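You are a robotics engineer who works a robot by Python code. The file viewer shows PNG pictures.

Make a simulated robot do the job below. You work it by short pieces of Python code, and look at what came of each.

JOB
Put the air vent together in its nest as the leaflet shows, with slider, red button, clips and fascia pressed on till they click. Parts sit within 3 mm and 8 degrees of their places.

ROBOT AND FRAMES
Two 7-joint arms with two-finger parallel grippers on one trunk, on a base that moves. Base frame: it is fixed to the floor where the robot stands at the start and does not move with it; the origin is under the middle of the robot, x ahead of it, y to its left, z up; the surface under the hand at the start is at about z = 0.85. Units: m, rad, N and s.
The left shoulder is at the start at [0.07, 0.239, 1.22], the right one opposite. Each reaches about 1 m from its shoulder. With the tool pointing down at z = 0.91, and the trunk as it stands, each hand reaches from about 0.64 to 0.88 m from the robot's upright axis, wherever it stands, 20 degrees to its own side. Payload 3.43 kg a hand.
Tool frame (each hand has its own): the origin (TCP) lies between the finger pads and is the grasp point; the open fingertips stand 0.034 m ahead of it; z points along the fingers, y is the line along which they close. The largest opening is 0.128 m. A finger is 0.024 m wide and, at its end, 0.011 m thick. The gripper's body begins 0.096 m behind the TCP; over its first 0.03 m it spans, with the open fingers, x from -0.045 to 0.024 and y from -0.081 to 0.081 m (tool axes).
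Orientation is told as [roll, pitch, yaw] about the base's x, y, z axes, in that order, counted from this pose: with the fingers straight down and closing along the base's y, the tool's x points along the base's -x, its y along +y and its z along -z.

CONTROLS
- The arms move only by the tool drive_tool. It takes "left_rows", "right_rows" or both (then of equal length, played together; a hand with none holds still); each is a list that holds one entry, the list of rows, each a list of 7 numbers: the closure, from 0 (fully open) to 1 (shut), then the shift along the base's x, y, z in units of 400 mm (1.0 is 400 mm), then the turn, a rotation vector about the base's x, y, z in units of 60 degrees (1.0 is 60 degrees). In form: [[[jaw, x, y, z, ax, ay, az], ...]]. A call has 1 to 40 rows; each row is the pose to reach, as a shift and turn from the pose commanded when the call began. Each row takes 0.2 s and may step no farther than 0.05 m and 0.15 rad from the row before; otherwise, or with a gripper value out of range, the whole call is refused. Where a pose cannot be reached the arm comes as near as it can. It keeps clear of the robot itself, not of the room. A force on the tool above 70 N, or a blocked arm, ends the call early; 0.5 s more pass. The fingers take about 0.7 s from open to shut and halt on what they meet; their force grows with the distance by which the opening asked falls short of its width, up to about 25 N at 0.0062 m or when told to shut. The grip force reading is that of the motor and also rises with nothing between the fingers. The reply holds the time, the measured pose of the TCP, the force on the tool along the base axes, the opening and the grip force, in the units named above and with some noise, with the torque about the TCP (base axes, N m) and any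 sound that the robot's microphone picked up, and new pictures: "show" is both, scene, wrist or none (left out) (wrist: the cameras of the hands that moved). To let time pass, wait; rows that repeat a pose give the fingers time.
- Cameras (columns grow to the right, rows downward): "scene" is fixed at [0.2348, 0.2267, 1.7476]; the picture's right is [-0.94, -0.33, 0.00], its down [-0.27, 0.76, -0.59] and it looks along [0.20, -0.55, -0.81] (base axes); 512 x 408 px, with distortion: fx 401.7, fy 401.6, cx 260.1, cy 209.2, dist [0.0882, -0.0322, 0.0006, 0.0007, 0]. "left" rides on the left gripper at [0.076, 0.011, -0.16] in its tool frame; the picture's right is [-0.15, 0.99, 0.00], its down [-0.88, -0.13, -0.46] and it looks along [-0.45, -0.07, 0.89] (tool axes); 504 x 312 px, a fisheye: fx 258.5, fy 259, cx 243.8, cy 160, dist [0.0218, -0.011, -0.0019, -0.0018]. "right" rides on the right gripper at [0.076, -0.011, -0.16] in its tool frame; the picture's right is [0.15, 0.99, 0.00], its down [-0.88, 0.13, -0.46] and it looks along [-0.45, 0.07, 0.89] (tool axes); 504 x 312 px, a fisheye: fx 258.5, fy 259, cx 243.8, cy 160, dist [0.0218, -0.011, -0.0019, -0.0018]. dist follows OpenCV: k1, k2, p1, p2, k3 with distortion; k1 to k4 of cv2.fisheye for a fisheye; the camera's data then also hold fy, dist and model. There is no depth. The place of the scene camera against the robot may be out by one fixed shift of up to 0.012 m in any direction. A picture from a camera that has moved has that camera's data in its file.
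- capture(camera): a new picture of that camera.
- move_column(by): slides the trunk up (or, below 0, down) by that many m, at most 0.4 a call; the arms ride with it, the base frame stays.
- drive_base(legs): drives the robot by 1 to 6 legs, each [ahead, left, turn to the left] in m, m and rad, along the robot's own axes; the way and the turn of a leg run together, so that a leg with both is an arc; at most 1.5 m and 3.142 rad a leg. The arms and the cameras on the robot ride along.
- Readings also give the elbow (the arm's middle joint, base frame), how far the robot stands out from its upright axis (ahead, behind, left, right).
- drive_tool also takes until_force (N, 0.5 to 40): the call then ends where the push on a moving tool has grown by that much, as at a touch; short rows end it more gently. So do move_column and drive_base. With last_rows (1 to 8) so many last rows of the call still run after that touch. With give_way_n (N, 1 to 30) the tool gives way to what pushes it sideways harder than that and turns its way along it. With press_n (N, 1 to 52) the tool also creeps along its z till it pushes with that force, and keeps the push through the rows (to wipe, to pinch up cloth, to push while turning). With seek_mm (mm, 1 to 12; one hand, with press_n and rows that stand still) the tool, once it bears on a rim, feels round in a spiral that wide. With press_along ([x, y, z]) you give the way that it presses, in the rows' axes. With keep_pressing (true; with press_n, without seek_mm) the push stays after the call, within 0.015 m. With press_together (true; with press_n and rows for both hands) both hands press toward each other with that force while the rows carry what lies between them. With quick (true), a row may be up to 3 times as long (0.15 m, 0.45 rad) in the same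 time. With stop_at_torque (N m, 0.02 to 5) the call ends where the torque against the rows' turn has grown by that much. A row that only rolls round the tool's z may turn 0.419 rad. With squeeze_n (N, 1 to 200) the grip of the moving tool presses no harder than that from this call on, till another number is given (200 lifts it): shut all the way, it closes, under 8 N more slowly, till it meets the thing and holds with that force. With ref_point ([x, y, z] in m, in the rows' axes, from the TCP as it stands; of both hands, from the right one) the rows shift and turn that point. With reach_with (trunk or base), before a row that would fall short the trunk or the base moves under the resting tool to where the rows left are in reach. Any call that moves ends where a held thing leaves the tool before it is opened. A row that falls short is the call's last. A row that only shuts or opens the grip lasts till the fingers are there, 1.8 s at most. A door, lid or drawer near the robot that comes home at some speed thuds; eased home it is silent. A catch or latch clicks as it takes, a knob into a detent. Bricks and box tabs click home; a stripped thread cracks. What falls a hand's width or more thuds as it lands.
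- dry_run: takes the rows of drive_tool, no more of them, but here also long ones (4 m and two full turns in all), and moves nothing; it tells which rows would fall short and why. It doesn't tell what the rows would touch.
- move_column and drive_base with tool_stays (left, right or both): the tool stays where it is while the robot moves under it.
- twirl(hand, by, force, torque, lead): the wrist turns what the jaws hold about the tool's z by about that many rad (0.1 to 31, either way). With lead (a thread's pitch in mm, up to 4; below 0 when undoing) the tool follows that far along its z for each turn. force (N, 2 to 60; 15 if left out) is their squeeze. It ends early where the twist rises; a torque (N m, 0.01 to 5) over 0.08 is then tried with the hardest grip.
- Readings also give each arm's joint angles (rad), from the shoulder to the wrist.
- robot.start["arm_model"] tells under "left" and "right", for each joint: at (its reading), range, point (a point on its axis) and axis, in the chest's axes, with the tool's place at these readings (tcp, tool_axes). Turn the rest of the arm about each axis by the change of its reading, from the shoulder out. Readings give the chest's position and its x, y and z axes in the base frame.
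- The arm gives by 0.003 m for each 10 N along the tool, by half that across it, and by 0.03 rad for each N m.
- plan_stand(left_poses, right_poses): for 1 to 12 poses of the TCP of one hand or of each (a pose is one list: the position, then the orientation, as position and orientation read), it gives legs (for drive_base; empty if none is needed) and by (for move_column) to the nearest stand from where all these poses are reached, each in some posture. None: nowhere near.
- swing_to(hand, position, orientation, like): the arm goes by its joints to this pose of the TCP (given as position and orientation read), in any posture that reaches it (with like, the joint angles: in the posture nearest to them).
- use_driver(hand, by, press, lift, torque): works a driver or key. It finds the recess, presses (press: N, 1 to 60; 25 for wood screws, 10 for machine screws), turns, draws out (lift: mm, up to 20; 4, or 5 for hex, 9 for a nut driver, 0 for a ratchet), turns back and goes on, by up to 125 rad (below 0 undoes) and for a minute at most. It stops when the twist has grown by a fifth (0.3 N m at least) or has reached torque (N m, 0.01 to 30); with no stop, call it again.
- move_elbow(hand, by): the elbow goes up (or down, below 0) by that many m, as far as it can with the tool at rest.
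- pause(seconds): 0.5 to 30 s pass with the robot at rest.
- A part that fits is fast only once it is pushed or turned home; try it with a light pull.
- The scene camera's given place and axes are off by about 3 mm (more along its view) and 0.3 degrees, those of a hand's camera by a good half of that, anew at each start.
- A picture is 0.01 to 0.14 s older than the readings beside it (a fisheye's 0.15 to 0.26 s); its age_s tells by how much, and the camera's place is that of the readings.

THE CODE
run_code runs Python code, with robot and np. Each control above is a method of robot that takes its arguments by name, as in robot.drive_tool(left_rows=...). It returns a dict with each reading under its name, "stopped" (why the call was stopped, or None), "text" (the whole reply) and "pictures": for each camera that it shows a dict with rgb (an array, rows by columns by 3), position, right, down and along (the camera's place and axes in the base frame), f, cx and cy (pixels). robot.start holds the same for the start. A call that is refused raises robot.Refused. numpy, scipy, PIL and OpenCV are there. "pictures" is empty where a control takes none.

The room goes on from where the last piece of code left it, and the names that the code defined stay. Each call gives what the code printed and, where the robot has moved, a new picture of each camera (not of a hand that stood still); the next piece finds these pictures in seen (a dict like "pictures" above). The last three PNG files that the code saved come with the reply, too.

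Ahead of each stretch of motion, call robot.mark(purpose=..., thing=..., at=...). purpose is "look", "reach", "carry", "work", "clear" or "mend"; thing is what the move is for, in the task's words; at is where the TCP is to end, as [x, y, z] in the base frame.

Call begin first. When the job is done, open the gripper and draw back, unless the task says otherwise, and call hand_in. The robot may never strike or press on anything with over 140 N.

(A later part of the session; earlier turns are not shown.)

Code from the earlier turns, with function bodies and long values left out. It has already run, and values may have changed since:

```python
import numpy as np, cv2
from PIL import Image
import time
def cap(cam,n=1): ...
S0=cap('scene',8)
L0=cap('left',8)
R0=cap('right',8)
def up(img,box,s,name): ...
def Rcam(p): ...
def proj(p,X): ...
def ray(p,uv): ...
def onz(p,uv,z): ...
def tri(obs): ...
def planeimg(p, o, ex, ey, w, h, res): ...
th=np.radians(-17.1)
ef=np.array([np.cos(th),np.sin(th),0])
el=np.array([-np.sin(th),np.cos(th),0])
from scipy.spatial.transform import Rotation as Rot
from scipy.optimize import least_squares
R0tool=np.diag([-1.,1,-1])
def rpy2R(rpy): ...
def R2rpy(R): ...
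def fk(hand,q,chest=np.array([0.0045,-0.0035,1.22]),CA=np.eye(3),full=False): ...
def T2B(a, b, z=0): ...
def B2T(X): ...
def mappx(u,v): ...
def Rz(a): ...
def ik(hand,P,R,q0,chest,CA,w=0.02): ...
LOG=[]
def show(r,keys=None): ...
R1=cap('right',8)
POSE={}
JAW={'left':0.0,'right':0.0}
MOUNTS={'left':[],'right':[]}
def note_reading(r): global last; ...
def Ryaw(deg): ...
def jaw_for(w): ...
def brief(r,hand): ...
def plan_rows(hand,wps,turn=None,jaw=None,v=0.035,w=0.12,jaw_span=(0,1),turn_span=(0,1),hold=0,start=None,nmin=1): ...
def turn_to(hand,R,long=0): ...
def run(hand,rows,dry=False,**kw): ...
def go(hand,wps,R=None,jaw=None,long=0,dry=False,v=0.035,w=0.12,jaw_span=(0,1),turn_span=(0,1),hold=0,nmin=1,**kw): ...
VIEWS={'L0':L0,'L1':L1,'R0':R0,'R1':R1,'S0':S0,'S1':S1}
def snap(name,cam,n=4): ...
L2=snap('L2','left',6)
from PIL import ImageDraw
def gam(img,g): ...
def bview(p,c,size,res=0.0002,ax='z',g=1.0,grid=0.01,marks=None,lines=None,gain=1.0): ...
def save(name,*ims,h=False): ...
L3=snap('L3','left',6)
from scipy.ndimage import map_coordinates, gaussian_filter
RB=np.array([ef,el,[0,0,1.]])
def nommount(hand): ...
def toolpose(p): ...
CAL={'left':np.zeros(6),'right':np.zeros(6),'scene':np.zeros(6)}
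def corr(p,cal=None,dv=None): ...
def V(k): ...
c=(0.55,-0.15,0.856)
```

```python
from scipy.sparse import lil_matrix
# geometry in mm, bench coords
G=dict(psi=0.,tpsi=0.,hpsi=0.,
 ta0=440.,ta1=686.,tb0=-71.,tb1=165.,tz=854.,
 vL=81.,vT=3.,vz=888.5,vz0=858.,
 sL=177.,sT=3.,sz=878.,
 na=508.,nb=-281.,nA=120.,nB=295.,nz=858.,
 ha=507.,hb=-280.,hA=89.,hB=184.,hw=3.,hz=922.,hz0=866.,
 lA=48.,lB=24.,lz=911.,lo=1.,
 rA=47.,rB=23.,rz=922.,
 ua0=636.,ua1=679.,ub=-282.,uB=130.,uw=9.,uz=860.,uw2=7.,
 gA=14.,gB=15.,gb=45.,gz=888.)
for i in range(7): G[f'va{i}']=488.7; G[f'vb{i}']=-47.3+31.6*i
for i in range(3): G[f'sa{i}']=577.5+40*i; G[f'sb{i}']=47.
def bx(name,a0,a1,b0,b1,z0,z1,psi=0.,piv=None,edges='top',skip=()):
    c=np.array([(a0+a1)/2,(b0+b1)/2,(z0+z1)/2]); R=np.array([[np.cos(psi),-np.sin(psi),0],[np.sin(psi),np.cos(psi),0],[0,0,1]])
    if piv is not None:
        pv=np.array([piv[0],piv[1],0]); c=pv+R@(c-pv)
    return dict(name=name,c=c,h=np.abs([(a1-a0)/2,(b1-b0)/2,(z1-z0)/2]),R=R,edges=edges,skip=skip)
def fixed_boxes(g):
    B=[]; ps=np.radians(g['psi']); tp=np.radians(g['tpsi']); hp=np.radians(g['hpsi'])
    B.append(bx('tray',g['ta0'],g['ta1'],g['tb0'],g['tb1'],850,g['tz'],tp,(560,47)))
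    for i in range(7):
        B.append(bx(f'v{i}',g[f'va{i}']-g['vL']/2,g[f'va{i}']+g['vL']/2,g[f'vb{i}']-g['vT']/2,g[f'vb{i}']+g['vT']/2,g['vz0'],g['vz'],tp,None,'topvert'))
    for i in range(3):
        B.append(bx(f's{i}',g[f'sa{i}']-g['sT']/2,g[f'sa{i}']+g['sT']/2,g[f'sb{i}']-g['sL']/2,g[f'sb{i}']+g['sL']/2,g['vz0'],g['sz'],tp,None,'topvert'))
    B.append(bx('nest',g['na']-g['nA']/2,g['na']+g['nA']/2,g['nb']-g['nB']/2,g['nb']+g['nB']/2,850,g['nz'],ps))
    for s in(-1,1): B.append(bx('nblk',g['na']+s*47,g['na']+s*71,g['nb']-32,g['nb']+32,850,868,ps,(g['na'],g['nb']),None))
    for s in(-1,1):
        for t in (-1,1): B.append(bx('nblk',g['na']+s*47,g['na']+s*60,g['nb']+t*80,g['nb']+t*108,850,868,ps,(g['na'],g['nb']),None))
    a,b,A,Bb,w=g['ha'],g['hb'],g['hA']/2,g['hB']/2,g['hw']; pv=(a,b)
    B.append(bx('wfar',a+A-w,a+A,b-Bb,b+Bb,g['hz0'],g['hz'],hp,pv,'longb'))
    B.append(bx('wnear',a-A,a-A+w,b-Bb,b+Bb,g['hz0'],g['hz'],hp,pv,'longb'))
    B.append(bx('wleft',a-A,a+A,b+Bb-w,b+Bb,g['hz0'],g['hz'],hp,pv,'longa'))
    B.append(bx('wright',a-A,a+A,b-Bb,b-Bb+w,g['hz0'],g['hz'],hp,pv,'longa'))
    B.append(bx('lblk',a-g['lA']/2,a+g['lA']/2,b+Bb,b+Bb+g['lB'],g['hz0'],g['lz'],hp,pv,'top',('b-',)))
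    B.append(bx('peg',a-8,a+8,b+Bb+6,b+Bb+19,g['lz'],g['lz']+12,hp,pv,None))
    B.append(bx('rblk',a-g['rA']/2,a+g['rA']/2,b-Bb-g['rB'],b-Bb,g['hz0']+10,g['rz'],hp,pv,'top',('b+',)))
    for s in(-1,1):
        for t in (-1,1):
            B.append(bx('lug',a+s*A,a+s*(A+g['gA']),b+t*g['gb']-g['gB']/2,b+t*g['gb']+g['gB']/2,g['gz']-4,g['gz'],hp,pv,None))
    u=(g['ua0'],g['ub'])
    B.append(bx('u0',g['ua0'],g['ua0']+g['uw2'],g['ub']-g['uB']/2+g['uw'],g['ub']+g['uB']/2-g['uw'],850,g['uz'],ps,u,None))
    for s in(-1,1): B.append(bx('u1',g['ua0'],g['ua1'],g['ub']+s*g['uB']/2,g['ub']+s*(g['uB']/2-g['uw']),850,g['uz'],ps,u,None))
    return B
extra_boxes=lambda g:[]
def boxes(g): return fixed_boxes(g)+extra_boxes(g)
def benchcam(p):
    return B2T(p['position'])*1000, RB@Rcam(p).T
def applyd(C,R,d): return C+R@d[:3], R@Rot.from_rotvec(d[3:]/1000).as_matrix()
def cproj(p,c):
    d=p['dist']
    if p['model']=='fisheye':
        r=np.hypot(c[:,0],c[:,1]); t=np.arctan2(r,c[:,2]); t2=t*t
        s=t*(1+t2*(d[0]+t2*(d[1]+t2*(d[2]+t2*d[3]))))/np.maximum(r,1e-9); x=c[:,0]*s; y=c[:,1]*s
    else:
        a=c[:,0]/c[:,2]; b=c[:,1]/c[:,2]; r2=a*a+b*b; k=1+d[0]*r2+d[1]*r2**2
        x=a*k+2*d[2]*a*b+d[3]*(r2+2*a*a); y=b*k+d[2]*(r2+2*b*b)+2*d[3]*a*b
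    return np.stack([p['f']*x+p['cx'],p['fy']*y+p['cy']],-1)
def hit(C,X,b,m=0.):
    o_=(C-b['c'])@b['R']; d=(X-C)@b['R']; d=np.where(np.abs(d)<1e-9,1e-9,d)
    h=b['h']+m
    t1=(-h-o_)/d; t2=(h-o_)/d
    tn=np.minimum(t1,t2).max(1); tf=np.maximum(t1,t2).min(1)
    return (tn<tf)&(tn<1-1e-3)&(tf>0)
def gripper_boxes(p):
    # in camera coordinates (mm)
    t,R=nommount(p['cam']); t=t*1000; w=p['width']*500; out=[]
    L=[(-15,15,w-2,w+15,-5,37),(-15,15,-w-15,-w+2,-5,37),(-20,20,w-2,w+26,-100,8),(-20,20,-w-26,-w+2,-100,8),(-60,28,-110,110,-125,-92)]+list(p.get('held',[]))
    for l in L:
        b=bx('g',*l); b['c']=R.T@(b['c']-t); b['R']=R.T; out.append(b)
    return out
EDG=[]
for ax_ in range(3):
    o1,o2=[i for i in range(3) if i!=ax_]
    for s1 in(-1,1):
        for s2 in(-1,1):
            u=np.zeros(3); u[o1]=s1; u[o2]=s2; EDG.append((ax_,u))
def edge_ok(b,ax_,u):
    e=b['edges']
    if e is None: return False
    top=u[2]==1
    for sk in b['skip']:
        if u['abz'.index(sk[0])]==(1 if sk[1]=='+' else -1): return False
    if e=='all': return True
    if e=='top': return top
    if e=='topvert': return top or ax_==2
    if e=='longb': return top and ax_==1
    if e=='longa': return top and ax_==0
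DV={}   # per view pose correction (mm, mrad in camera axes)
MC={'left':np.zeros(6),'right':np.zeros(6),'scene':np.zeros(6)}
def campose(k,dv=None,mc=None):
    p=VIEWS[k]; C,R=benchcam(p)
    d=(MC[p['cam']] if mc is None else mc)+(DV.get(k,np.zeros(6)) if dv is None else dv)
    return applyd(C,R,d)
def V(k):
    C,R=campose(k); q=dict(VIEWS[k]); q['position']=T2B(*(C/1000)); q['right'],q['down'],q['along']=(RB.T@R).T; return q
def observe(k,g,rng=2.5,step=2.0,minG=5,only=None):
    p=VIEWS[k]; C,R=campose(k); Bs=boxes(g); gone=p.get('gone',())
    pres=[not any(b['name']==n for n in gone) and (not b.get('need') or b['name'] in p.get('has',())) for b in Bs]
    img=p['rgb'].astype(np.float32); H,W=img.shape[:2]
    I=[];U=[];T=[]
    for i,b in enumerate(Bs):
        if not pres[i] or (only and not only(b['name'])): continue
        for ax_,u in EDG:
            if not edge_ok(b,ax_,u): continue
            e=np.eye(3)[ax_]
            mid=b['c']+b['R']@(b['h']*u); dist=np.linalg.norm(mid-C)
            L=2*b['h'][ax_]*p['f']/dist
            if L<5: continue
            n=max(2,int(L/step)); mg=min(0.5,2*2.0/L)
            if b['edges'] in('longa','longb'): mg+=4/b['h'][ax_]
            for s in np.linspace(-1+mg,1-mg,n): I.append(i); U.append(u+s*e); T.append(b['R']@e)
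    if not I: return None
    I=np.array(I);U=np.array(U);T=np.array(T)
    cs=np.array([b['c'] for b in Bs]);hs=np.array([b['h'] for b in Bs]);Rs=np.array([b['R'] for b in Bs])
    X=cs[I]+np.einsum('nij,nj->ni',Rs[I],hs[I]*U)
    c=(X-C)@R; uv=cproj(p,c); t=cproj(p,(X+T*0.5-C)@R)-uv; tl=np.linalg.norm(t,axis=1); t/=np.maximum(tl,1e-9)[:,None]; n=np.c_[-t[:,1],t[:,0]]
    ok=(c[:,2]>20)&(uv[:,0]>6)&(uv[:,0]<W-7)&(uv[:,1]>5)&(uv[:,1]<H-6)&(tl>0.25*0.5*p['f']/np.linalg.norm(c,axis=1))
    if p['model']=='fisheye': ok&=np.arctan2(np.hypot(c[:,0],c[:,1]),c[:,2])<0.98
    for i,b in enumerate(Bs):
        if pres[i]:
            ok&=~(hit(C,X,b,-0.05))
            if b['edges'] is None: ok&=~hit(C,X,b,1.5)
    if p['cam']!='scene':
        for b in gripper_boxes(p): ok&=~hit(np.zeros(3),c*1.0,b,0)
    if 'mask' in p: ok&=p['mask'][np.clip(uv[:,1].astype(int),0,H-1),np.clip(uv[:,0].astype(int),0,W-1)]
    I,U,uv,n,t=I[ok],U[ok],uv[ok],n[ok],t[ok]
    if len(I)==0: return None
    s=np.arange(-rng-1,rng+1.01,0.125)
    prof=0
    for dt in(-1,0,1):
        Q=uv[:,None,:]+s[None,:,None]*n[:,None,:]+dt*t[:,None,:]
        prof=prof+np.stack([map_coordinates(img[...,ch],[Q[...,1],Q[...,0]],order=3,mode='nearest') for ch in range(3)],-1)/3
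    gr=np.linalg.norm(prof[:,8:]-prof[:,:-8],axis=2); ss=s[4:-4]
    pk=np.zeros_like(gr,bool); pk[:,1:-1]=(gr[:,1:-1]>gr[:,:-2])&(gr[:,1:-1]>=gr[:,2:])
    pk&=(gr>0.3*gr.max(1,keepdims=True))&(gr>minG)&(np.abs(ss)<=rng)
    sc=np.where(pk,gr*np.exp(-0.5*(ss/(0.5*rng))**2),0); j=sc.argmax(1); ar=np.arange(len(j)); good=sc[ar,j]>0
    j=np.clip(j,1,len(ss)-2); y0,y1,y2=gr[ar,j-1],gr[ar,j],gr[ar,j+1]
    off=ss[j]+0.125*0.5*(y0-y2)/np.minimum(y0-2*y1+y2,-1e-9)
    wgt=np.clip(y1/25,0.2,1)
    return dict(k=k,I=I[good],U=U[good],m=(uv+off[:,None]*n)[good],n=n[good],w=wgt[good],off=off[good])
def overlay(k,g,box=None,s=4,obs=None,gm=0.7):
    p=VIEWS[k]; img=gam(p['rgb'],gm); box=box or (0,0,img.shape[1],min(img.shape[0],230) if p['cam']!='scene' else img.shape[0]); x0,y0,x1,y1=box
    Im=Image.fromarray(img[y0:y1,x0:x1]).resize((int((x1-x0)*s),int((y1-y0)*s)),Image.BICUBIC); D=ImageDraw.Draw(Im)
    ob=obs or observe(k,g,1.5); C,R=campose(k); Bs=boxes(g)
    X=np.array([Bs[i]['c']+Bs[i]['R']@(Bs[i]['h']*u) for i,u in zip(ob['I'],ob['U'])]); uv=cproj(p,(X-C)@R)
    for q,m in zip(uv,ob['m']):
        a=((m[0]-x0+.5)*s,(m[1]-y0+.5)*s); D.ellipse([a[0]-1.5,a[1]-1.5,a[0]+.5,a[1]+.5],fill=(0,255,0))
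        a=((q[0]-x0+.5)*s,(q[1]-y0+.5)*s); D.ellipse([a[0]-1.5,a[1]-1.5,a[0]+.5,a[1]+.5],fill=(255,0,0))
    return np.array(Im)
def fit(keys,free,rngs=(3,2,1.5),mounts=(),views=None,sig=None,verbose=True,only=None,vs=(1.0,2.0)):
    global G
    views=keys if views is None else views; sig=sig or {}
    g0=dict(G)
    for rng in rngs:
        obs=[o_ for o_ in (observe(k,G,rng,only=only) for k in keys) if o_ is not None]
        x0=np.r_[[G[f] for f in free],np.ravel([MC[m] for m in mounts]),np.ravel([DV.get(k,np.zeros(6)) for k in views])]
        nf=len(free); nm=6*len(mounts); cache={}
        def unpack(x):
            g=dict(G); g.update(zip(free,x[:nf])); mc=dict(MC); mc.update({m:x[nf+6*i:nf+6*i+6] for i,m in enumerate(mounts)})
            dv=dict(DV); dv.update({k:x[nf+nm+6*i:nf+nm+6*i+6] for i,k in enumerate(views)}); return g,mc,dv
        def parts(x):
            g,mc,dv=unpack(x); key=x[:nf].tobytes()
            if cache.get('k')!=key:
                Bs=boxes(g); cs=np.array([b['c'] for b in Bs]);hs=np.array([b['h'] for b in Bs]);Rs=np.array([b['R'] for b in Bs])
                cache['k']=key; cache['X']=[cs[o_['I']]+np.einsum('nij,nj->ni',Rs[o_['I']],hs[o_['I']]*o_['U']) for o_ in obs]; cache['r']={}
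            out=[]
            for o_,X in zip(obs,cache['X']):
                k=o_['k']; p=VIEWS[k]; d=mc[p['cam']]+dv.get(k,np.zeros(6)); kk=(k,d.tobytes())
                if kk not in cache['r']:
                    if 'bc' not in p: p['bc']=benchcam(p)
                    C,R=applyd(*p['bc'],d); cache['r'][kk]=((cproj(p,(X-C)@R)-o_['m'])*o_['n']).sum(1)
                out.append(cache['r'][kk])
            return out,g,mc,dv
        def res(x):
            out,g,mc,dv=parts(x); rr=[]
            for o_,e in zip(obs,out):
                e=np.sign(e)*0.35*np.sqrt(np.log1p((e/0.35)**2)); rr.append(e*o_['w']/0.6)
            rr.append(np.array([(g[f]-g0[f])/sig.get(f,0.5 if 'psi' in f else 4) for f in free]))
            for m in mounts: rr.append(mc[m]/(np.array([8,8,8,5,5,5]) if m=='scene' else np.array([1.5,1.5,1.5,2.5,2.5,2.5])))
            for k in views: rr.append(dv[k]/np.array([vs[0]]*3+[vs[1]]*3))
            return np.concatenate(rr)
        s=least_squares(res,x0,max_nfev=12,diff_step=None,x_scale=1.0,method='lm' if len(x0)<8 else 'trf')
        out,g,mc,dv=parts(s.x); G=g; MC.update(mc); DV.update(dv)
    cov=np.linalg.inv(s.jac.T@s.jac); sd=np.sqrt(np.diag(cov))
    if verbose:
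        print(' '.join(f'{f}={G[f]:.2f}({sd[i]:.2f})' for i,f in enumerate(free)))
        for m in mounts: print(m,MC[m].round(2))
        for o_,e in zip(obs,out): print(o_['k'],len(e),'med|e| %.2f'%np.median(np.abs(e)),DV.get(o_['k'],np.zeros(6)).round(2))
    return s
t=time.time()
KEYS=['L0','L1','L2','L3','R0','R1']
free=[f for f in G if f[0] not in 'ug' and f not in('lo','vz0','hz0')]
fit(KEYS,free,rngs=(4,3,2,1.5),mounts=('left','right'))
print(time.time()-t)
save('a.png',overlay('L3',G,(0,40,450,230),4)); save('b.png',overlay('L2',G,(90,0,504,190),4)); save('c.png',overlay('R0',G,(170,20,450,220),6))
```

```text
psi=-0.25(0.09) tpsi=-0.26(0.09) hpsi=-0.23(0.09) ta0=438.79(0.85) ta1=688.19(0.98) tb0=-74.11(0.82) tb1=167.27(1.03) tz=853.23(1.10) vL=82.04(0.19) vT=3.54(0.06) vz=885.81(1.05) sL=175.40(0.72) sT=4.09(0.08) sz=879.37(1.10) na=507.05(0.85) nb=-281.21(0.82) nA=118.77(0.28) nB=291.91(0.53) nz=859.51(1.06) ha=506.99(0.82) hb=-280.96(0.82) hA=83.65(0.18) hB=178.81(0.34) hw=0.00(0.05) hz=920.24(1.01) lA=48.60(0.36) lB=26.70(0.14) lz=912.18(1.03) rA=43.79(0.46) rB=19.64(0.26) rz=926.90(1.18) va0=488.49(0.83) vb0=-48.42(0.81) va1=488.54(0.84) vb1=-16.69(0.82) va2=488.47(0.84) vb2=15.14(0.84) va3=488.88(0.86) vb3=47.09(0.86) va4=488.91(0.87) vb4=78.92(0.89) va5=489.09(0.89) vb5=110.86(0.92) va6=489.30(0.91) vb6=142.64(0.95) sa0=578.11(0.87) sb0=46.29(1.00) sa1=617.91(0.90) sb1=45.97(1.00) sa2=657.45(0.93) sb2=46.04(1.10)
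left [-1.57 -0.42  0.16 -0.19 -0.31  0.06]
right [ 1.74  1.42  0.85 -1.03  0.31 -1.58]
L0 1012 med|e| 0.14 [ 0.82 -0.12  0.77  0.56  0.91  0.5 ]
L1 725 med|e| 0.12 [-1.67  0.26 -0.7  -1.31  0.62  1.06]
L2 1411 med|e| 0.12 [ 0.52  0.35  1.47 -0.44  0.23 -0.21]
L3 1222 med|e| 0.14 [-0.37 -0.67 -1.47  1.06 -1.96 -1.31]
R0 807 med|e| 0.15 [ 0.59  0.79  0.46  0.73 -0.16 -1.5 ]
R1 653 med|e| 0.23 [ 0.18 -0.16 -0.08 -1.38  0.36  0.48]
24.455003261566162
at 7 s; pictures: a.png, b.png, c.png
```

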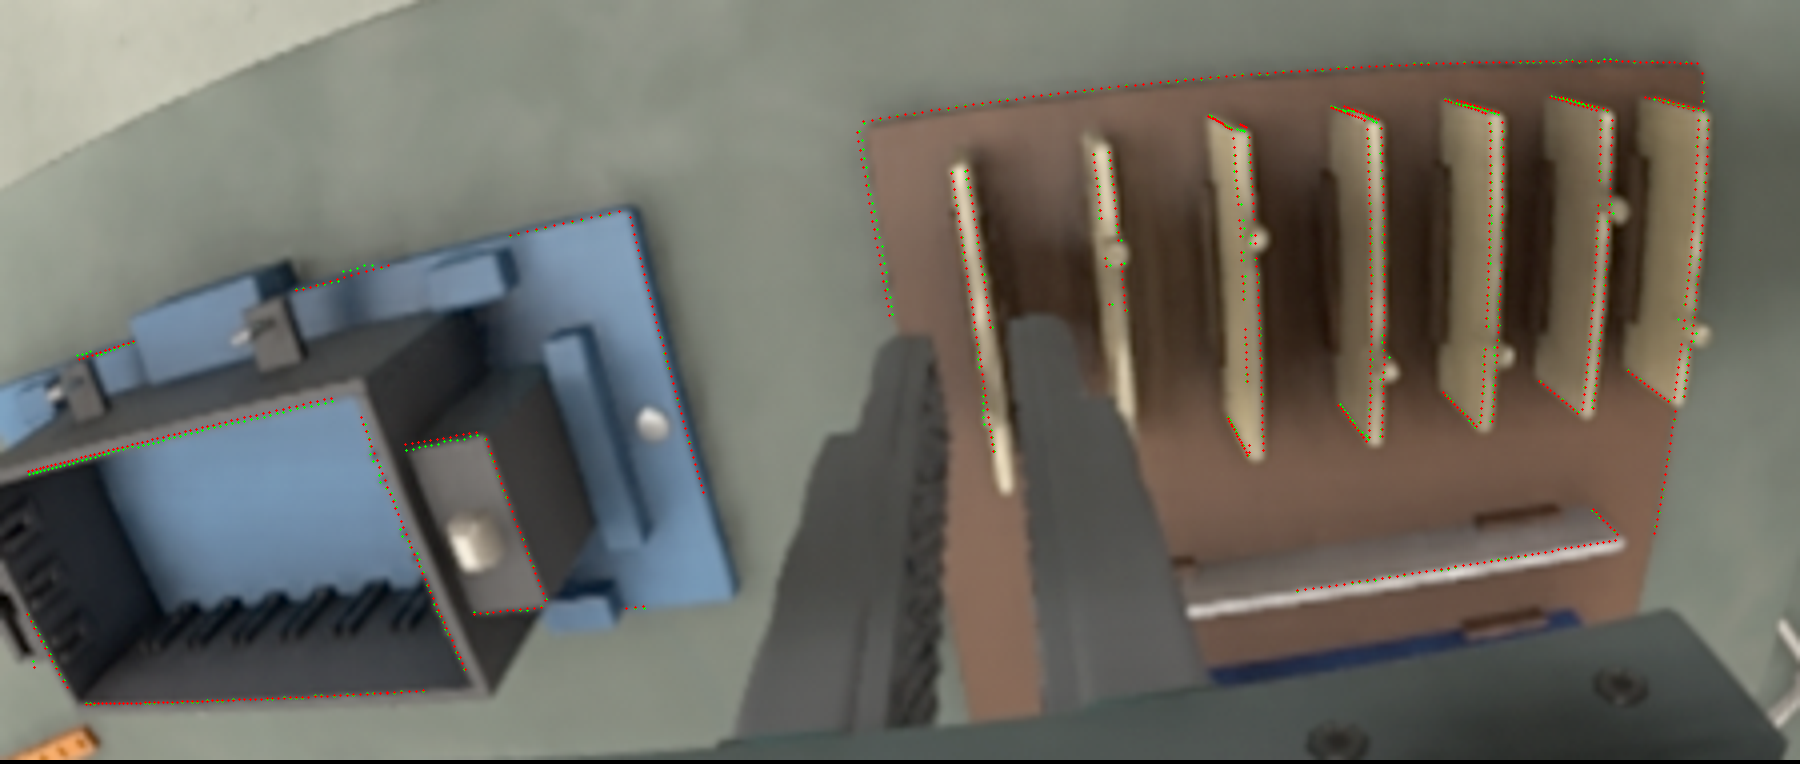

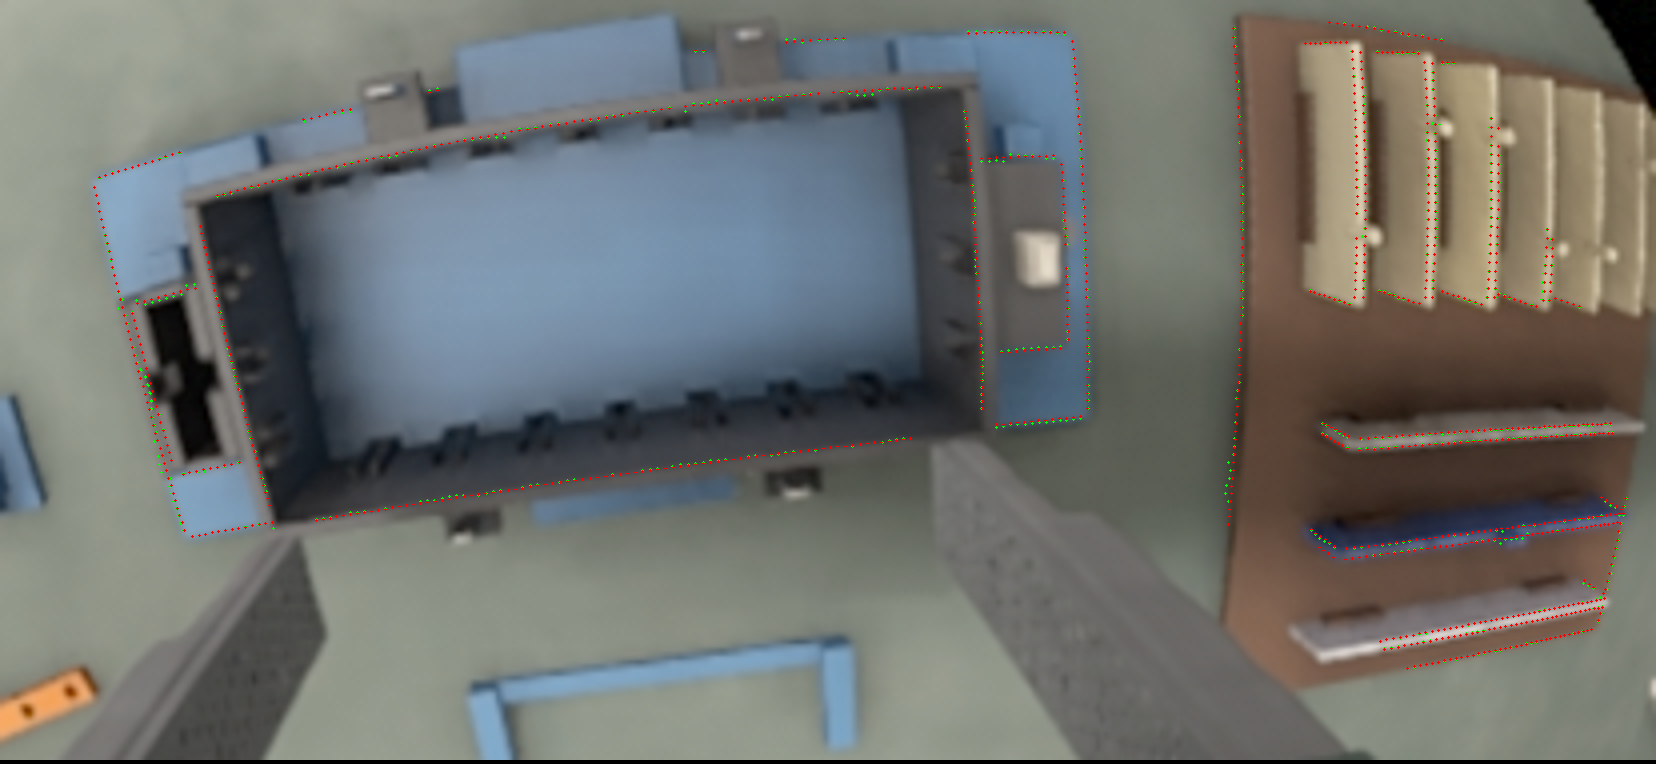

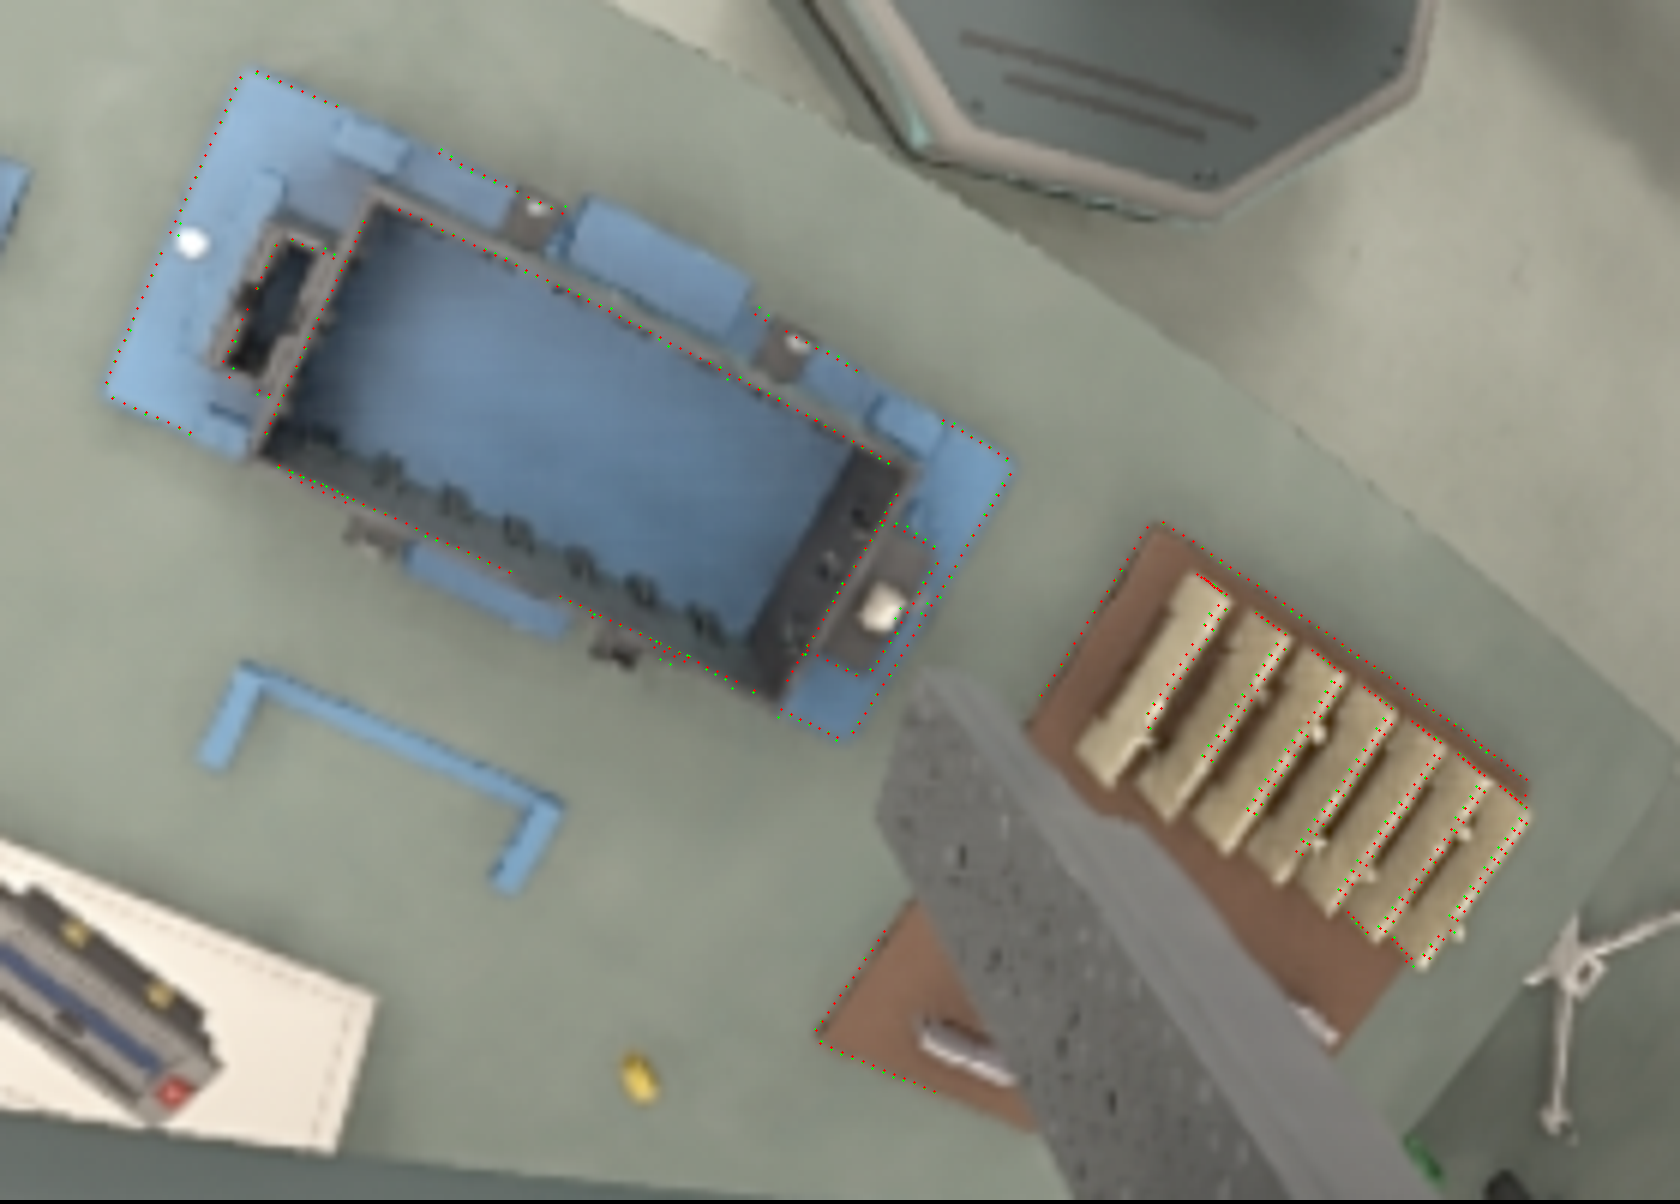

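```python
G.update(hA=89.6,hB=184.8,hw=3.,rA=48.,rB=23.5,rz=921.,lB=23.7,ua0=635.5,ua1=677.5,ub=-281.5,uB=130.,uw=9.5,uw2=7.,uz=860.)
_fb=fixed_boxes
def fixed_boxes(g):
    B=_fb(g)
    for b in B:
        if b['name']=='u0': b['edges']='longb'
        if b['name']=='u1': b['edges']='top'
        if b['name']=='lug': b['edges']=None
    return B
fit(['L0','L1','L2','R0'],['ua0','ua1','ub','uB','uw','uw2','uz'],rngs=(2.5,1.5,1.2),views=[],only=lambda n:n[0]=='u')
free=[f for f in G if f[0] not in 'g' and f not in('lo','vz0','hz0')]
fit(KEYS,free,rngs=(1.3,1.2,1.2),mounts=('left','right'),sig=dict(hw=0.3))
save('a.png',overlay('L3',G,(0,40,450,230),4)); save('b.png',overlay('L2',G,(90,0,504,210),4))
```

```text
ua0=635.41(0.21) ua1=676.74(0.47) ub=-281.94(0.10) uB=129.61(0.32) uw=9.64(0.21) uw2=6.74(0.24) uz=858.72(0.41)
L0 82 med|e| 0.23 [ 0.82 -0.12  0.77  0.56  0.91  0.5 ]
L1 112 med|e| 0.42 [-1.67  0.26 -0.7  -1.31  0.62  1.06]
L2 151 med|e| 0.35 [ 0.52  0.35  1.47 -0.44  0.23 -0.21]
R0 86 med|e| 0.14 [ 0.59  0.79  0.46  0.73 -0.16 -1.5 ]
psi=-0.22(0.09) tpsi=-0.31(0.09) hpsi=-0.29(0.08) ta0=438.75(0.82) ta1=688.09(0.94) tb0=-74.29(0.81) tb1=166.99(1.01) tz=853.80(1.06) vL=81.96(0.19) vT=3.58(0.06) vz=886.33(1.01) sL=175.31(0.70) sT=4.09(0.08) sz=880.12(1.06) na=506.86(0.81) nb=-281.20(0.81) nA=118.56(0.28) nB=291.65(0.51) nz=860.02(1.02) ha=506.84(0.79) hb=-280.94(0.80) hA=91.01(0.18) hB=186.23(0.34) hw=3.79(0.06) hz=920.63(0.97) lA=47.77(0.27) lB=22.81(0.16) lz=912.74(0.99) rA=47.22(0.35) rB=22.59(0.26) rz=920.71(1.07) ua0=634.89(0.88) ua1=676.99(1.02) ub=-281.96(0.84) uB=129.68(0.39) uw=9.65(0.21) uz=858.83(1.11) uw2=7.12(0.19) va0=488.40(0.80) vb0=-48.61(0.79) va1=488.46(0.81) vb1=-16.92(0.81) va2=488.35(0.82) vb2=14.91(0.82) va3=488.90(0.83) vb3=46.83(0.84) va4=488.86(0.84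) vb4=78.63(0.87) va5=489.08(0.86) vb5=110.56(0.90) va6=489.32(0.88) vb6=142.32(0.94) sa0=577.99(0.84) sb0=45.85(0.99) sa1=617.76(0.86) sb1=45.62(0.98) sa2=657.26(0.90) sb2=45.49(1.06)
left [-2.05 -0.6  -0.06 -0.89  0.19  1.09]
right [ 1.31  1.28  0.91 -0.66  1.24 -0.47]
L0 1108 med|e| 0.14 [0.02 0.22 0.62 1.38 2.01 1.35]
L1 838 med|e| 0.15 [-1.72  0.7  -0.1   1.2   0.72  1.23]
L2 1550 med|e| 0.15 [ 0.86  0.06  1.28 -1.8   0.28 -1.04]
L3 1222 med|e| 0.13 [-0.07 -1.24 -1.82 -1.35 -2.89 -0.84]
R0 830 med|e| 0.18 [ 0.09  0.87  0.46  0.73  0.67 -0.88]
R1 652 med|e| 0.21 [ 0.5  -0.31 -0.06 -1.15  0.13  0.58]
at 7 s; pictures: a.png, b.png
```

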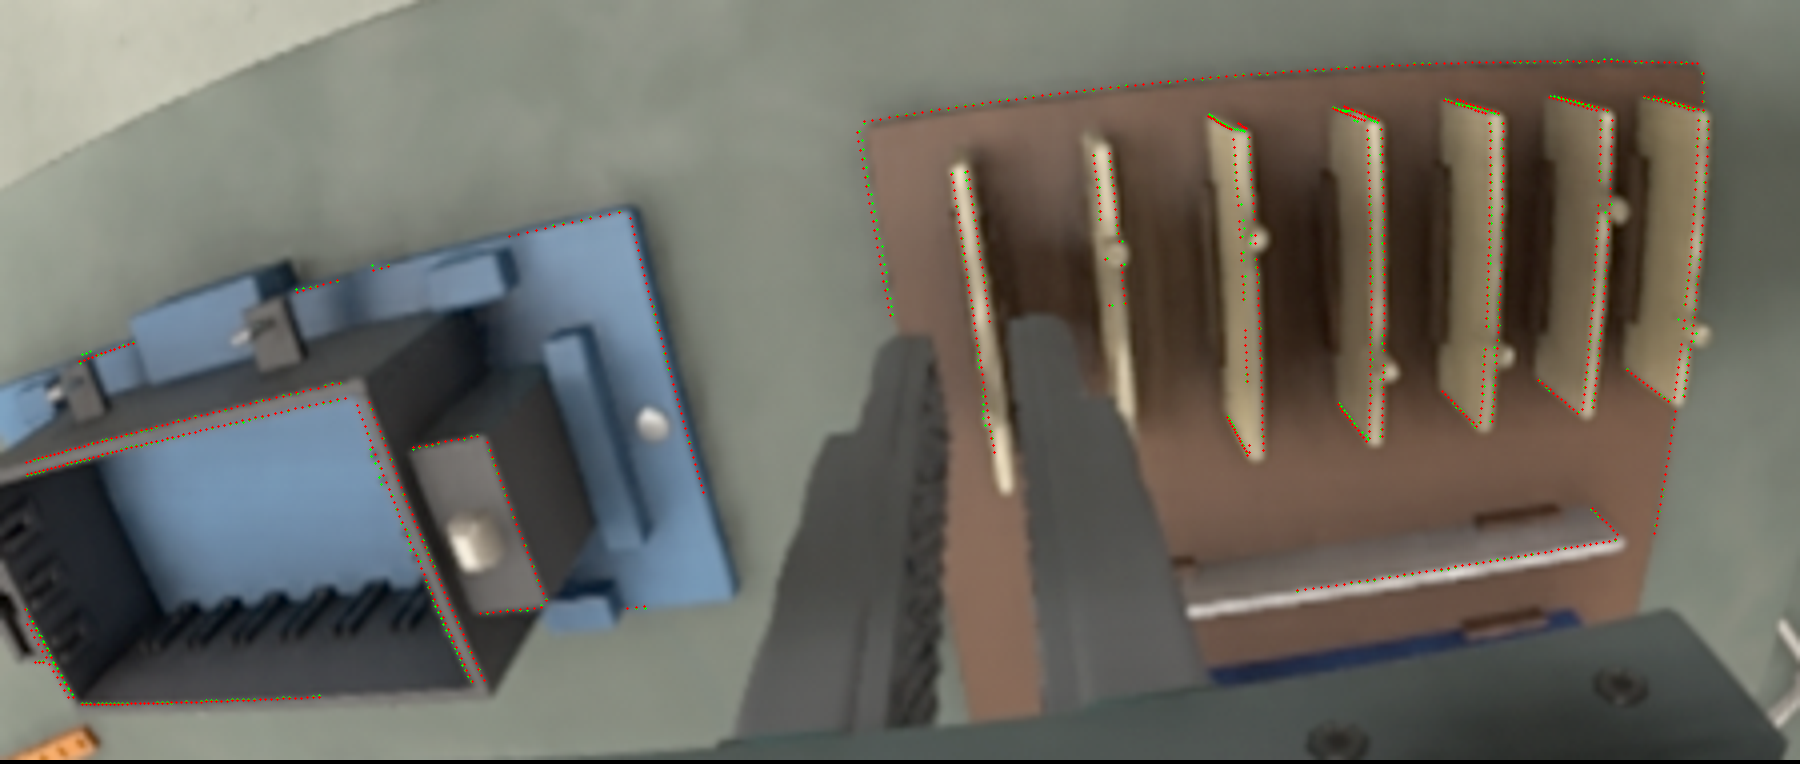

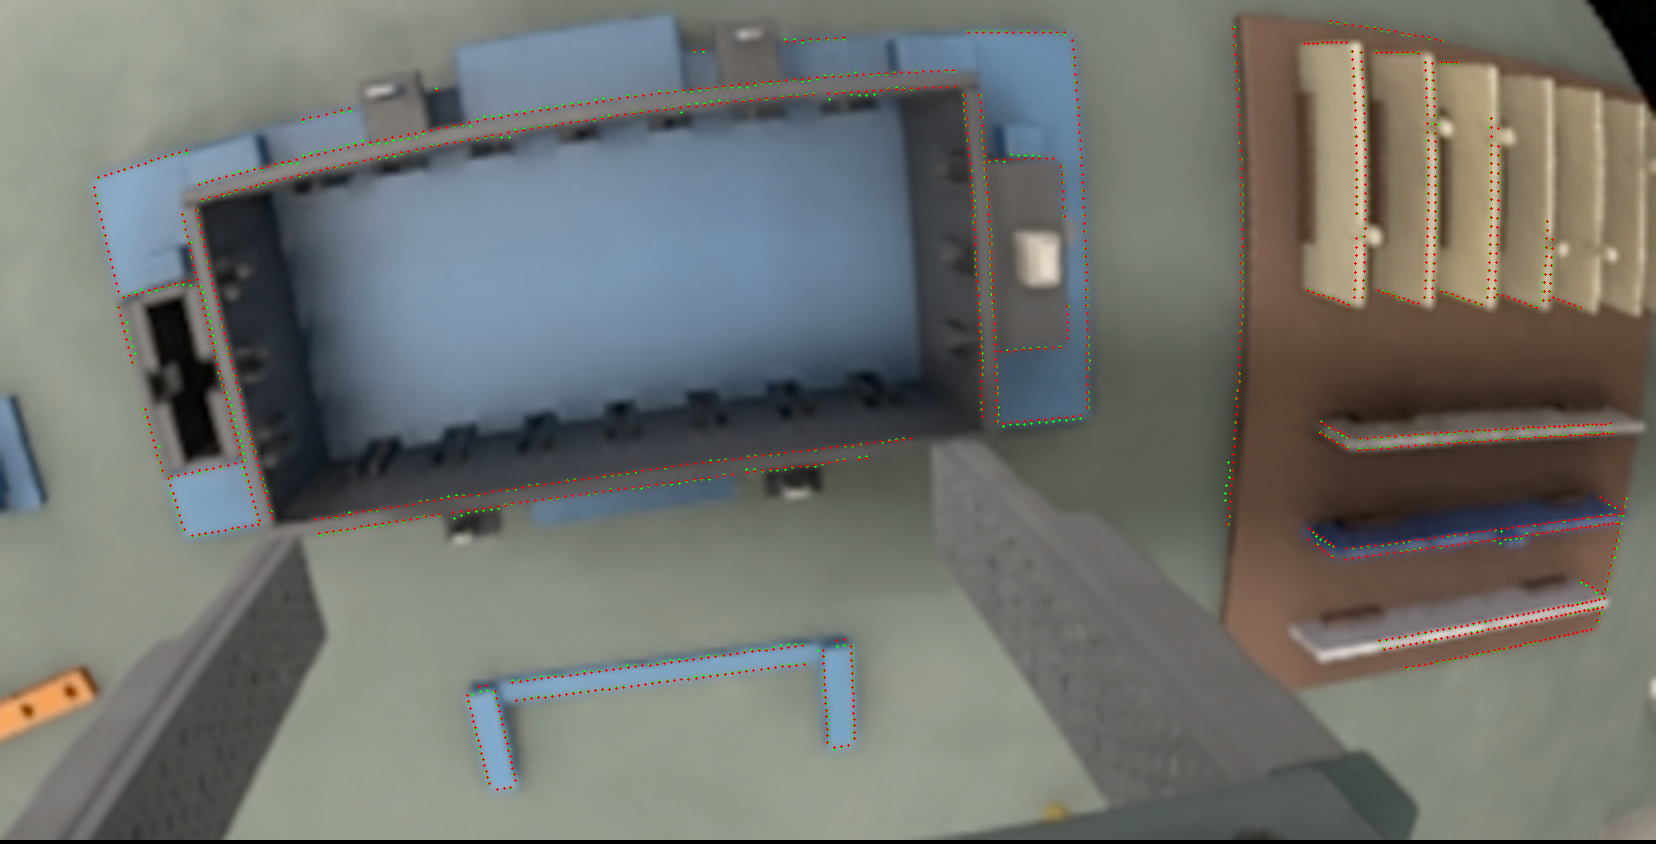

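```python
def toolview(k,c,ex,ey,size,res=0.1,g=0.6,mc=None,grid=5,gain=1.0,lines=()):
    p=VIEWS[k]; t,R=nommount(p['cam']); C,R=applyd(t*1000,R,np.zeros(6) if mc is None else mc)
    c=np.array(c,float);ex=np.array(ex,float);ey=np.array(ey,float)
    u=(np.arange(int(size[0]/res))+.5)*res-size[0]/2; v=(np.arange(int(size[1]/res))+.5)*res-size[1]/2
    U,Vv=np.meshgrid(u,v); X=c+U[...,None]*ex+Vv[...,None]*ey
    m=cproj(p,(X.reshape(-1,3)-C)@R).reshape(U.shape+(2,)).astype(np.float32)
    im=np.clip(gam(cv2.remap(p['rgb'],m[...,0],m[...,1],cv2.INTER_CUBIC),g)*gain,0,255).astype(np.uint8)
    I=Image.fromarray(im); D=ImageDraw.Draw(I)
    for e,ii in((ex,0),(ey,1)):
        kk=np.argmax(np.abs(e)); half=size[ii]/2
        for val in np.arange(np.ceil((c[kk]-half)/grid),np.floor((c[kk]+half)/grid)+1)*grid:
            q=((val-c[kk])*e[kk]+half)/res-.5
            if ii==0: D.line([(q,0),(q,8)],fill=(255,255,0)); D.text((q-8,9),f'{val:.0f}',fill=(255,255,0))
            else: D.line([(0,q),(8,q)],fill=(255,255,0)); D.text((10,q-5),f'{val:.0f}',fill=(255,255,0))
    for A,B in lines:
        D.line([(((np.array(Q)-c)@ex+size[0]/2)/res-.5,((np.array(Q)-c)@ey+size[1]/2)/res-.5) for Q in(A,B)],fill=(255,0,0))
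    return np.array(I)
save('a.png',toolview('L3',(12,0,-10),(0,1,0),(0,0,-1),(80,110),0.12,g=0.5),toolview('L2',(12,70,-10),(0,1,0),(0,0,-1),(60,110),0.12),toolview('L2',(12,-70,-10),(0,1,0),(0,0,-1),(60,110),0.12),h=True)
save('b.png',*[toolview(k,(0,s*63.9,-10),(1,0,0),(0,0,-1),(50,110),0.12,g=0.5) for k in('L2','R0') for s in(1,-1)],h=True)
```

```text
at 7 s; pictures: a.png, b.png
```

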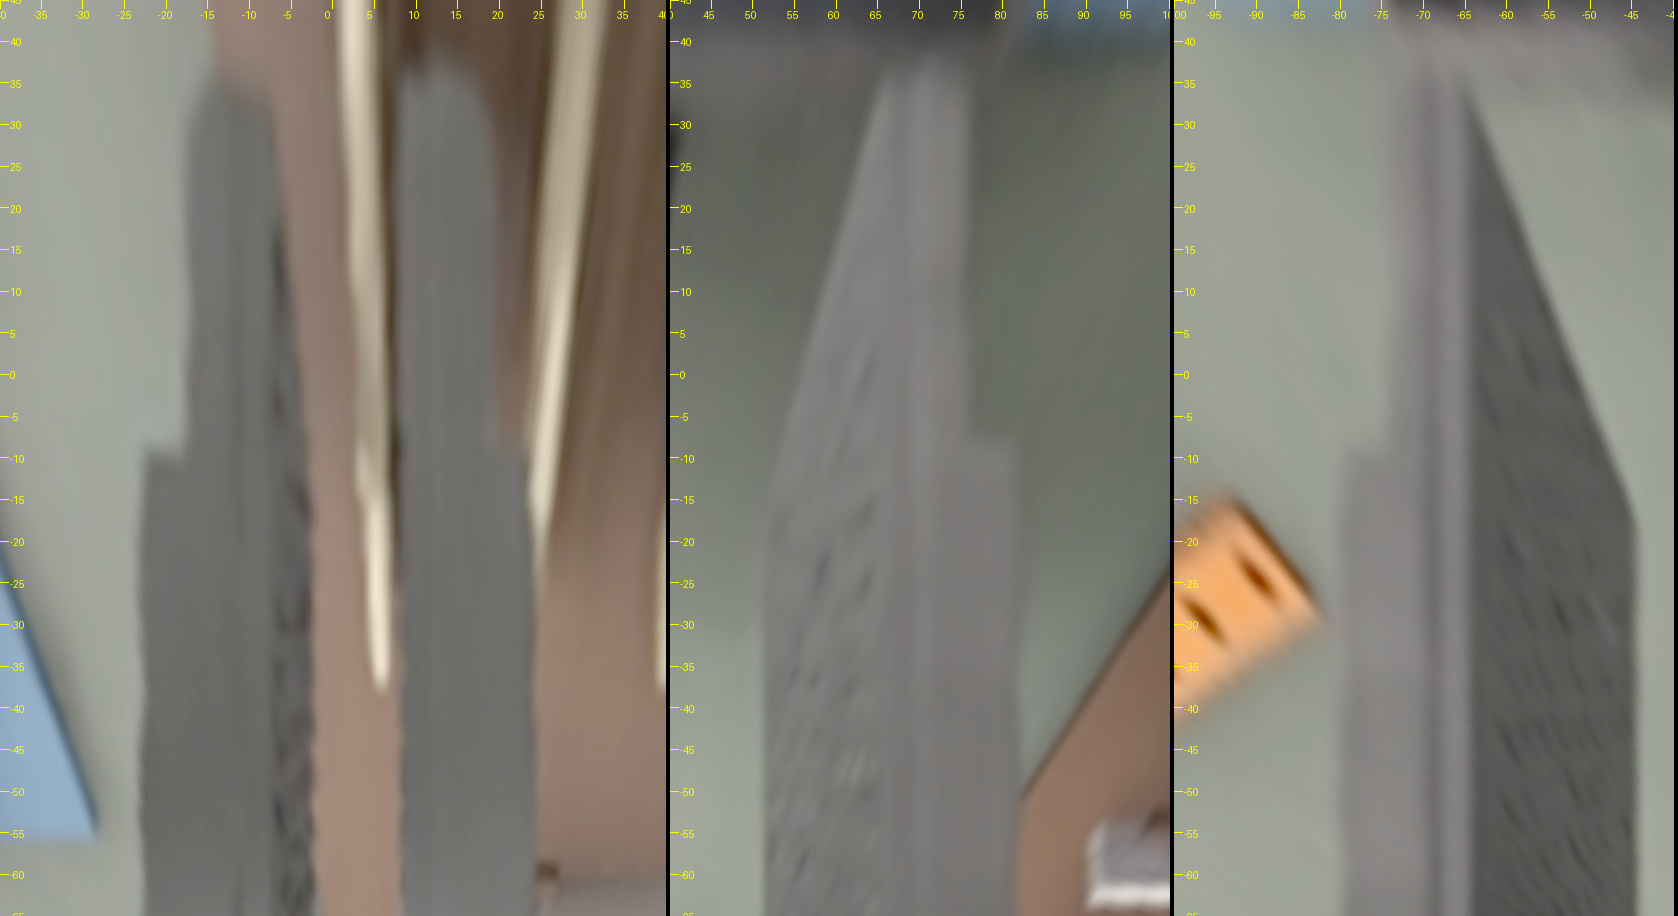

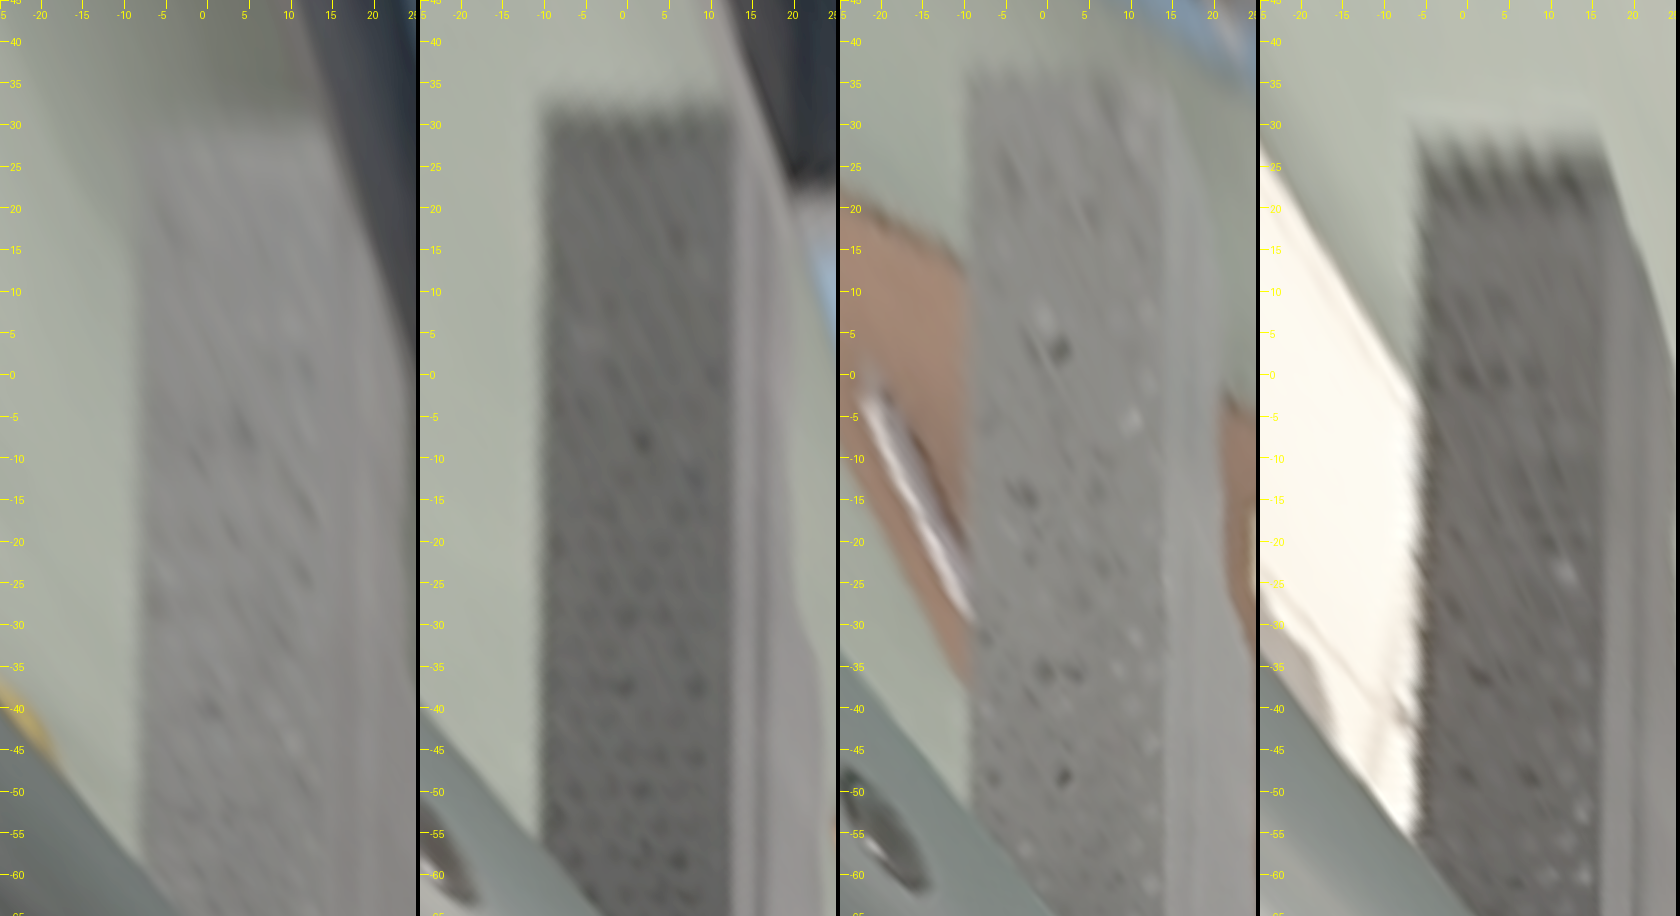

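```python
FO={'left':np.array([1.3,0.85,-1.8]),'right':np.array([3.,-1.,-1.5])}
def tcp_of(k):
    p=VIEWS[k]; C,R=campose(k); t,Rm=nommount(p['cam'])
    Rm2=Rm@Rot.from_rotvec(MC[p['cam']][3:]/1000).as_matrix()
    Rt=R@Rm2.T
    # finger point as seen in the nominal camera frame
    X=C+R@(Rm.T@(FO[p['cam']]+np.array([0,0,25.])-t*1000))
    return X-Rt@np.array([0,0,25.]),Rt       # bench mm, bench axes
def rpy_b(Rt): return Rot.from_matrix(Rt@R0tool.T).as_euler('xyz',degrees=True)
for k in KEYS:
    X,Rt=tcp_of(k); print(k,X.round(2),rpy_b(Rt).round(2),(B2T(toolpose(VIEWS[k])[0])*1000).round(1))
def run(hand,rows,dry=False,**kw):
    if dry:
        r=robot.dry_run(**{hand+'_rows':[rows]}); print(len(rows),'rows;',r['text']); return r
    old=dict(POSE)
    r=robot.drive_tool(**{hand+'_rows':[rows]},**kw)
    JAW[hand]=rows[-1][0]; note_reading(r); LOG.append(r); brief(r,hand)
    oth='left' if hand=='right' else 'right'; POSE[oth]=old[oth]
    P_=old[hand][0]+np.array(rows[-1][1:4])*0.4; R_=Rot.from_rotvec(np.array(rows[-1][4:7])*np.pi/3).as_matrix()@old[hand][1]
    if r['stopped'] is None and np.linalg.norm(P_-POSE[hand][0])<0.005 and not any(x in kw for x in('press_n','give_way_n')): POSE[hand]=(P_,R_)
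    elif Rot.from_matrix(R_@POSE[hand][1].T).magnitude()<0.012: POSE[hand]=(POSE[hand][0],R_)
    return r
GONE=set(); HAS=set(); HELD={'left':[],'right':[]}
def locate(name,cam,n=3,rngs=(3,1.8,1.2),setpose=True,only=None):
    p=snap(name,cam,n); p['gone']=tuple(GONE); p['has']=tuple(HAS); p['held']=list(HELD[cam]); p['dr']=POSE[cam]
    fit([name],[],rngs=rngs,verbose=False,only=only)
    X,Rt=tcp_of(name); ob=observe(name,G,1.2,only=only)
    print(name,'TCP',X.round(2),'rpy',rpy_b(Rt).round(2),'| reckoned',(B2T(POSE[cam][0])*1000).round(2),rpy_b(RB@POSE[cam][1]).round(2),'n',len(ob['off']),'med',np.median(np.abs(ob['off'])).round(2))
    if setpose:
        dR=Rot.from_matrix(RB.T@Rt@POSE[cam][1].T).as_rotvec()
        POSE[cam]=(T2B(*(X/1000)),Rot.from_rotvec(dR*np.array([.5,.5,.8])).as_matrix()@POSE[cam][1])
    return p
def gom(hand,wps,yaw=None,**kw):
    return go(hand,[np.array(w,float)/1000 for w in wps],R=None if yaw is None else Ryaw(yaw),**kw)
X,Rt=tcp_of('L3'); POSE['left']=(T2B(*(X/1000)),RB.T@Rt)
tgt=(G['va0'],G['vb0'],904.)
robot.mark(purpose='reach',thing='first vane',at=list(T2B(*tgt)/1000))
gom('left',[(tgt[0],tgt[1],935),tgt],yaw=G['tpsi'],v=0.015)
locate('L4','left')
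up(VIEWS['L4']['rgb'],(100,0,400,230),5,'a.png')
```

```text
L0 [ 585.89   74.51 1145.81] [ 0.25  0.11 17.14] [ 587.3   75.7 1144.7]
L1 [ 624.65 -378.8  1146.25] [0.07 0.15 0.04] [ 626.5 -376.1 1144.3]
L2 [ 547.52 -282.09 1000.81] [ 0.03 -0.06  0.1 ] [ 548.5 -281.8 1000.1]
L3 [484.63 -49.08 957.39] [-0.11  0.03  0.05] [488.4 -47.7 954.6]
R0 [ 499.08 -333.78 1213.  ] [ 0.17  0.04 17.13] [ 500.1 -334.6 1211.7]
R1 [ 420.79 -742.86 1214.98] [0.03 0.05 0.01] [ 422.6 -744.1 1213.7]
t=7.8 left bench=[ 0.4909 -0.0475  0.9028] rp=[0.004 0.003] yaw=-0.43 F=[-0.  -0.5 -0.3] M=[ 0.03 -0.01  0.  ] w=0.0144 g=0.0 stop=None
   > left joints allow a turn about the tool's z of: [1.222, -4.712]
L4 TCP [488.34 -48.66 907.08] rpy [-0.33  0.04 -0.49] | reckoned [488.4  -48.61 904.  ] [ 0.    0.   -0.31] n 952 med 0.27
at 8 s; pictures: scene, left, a.png
```

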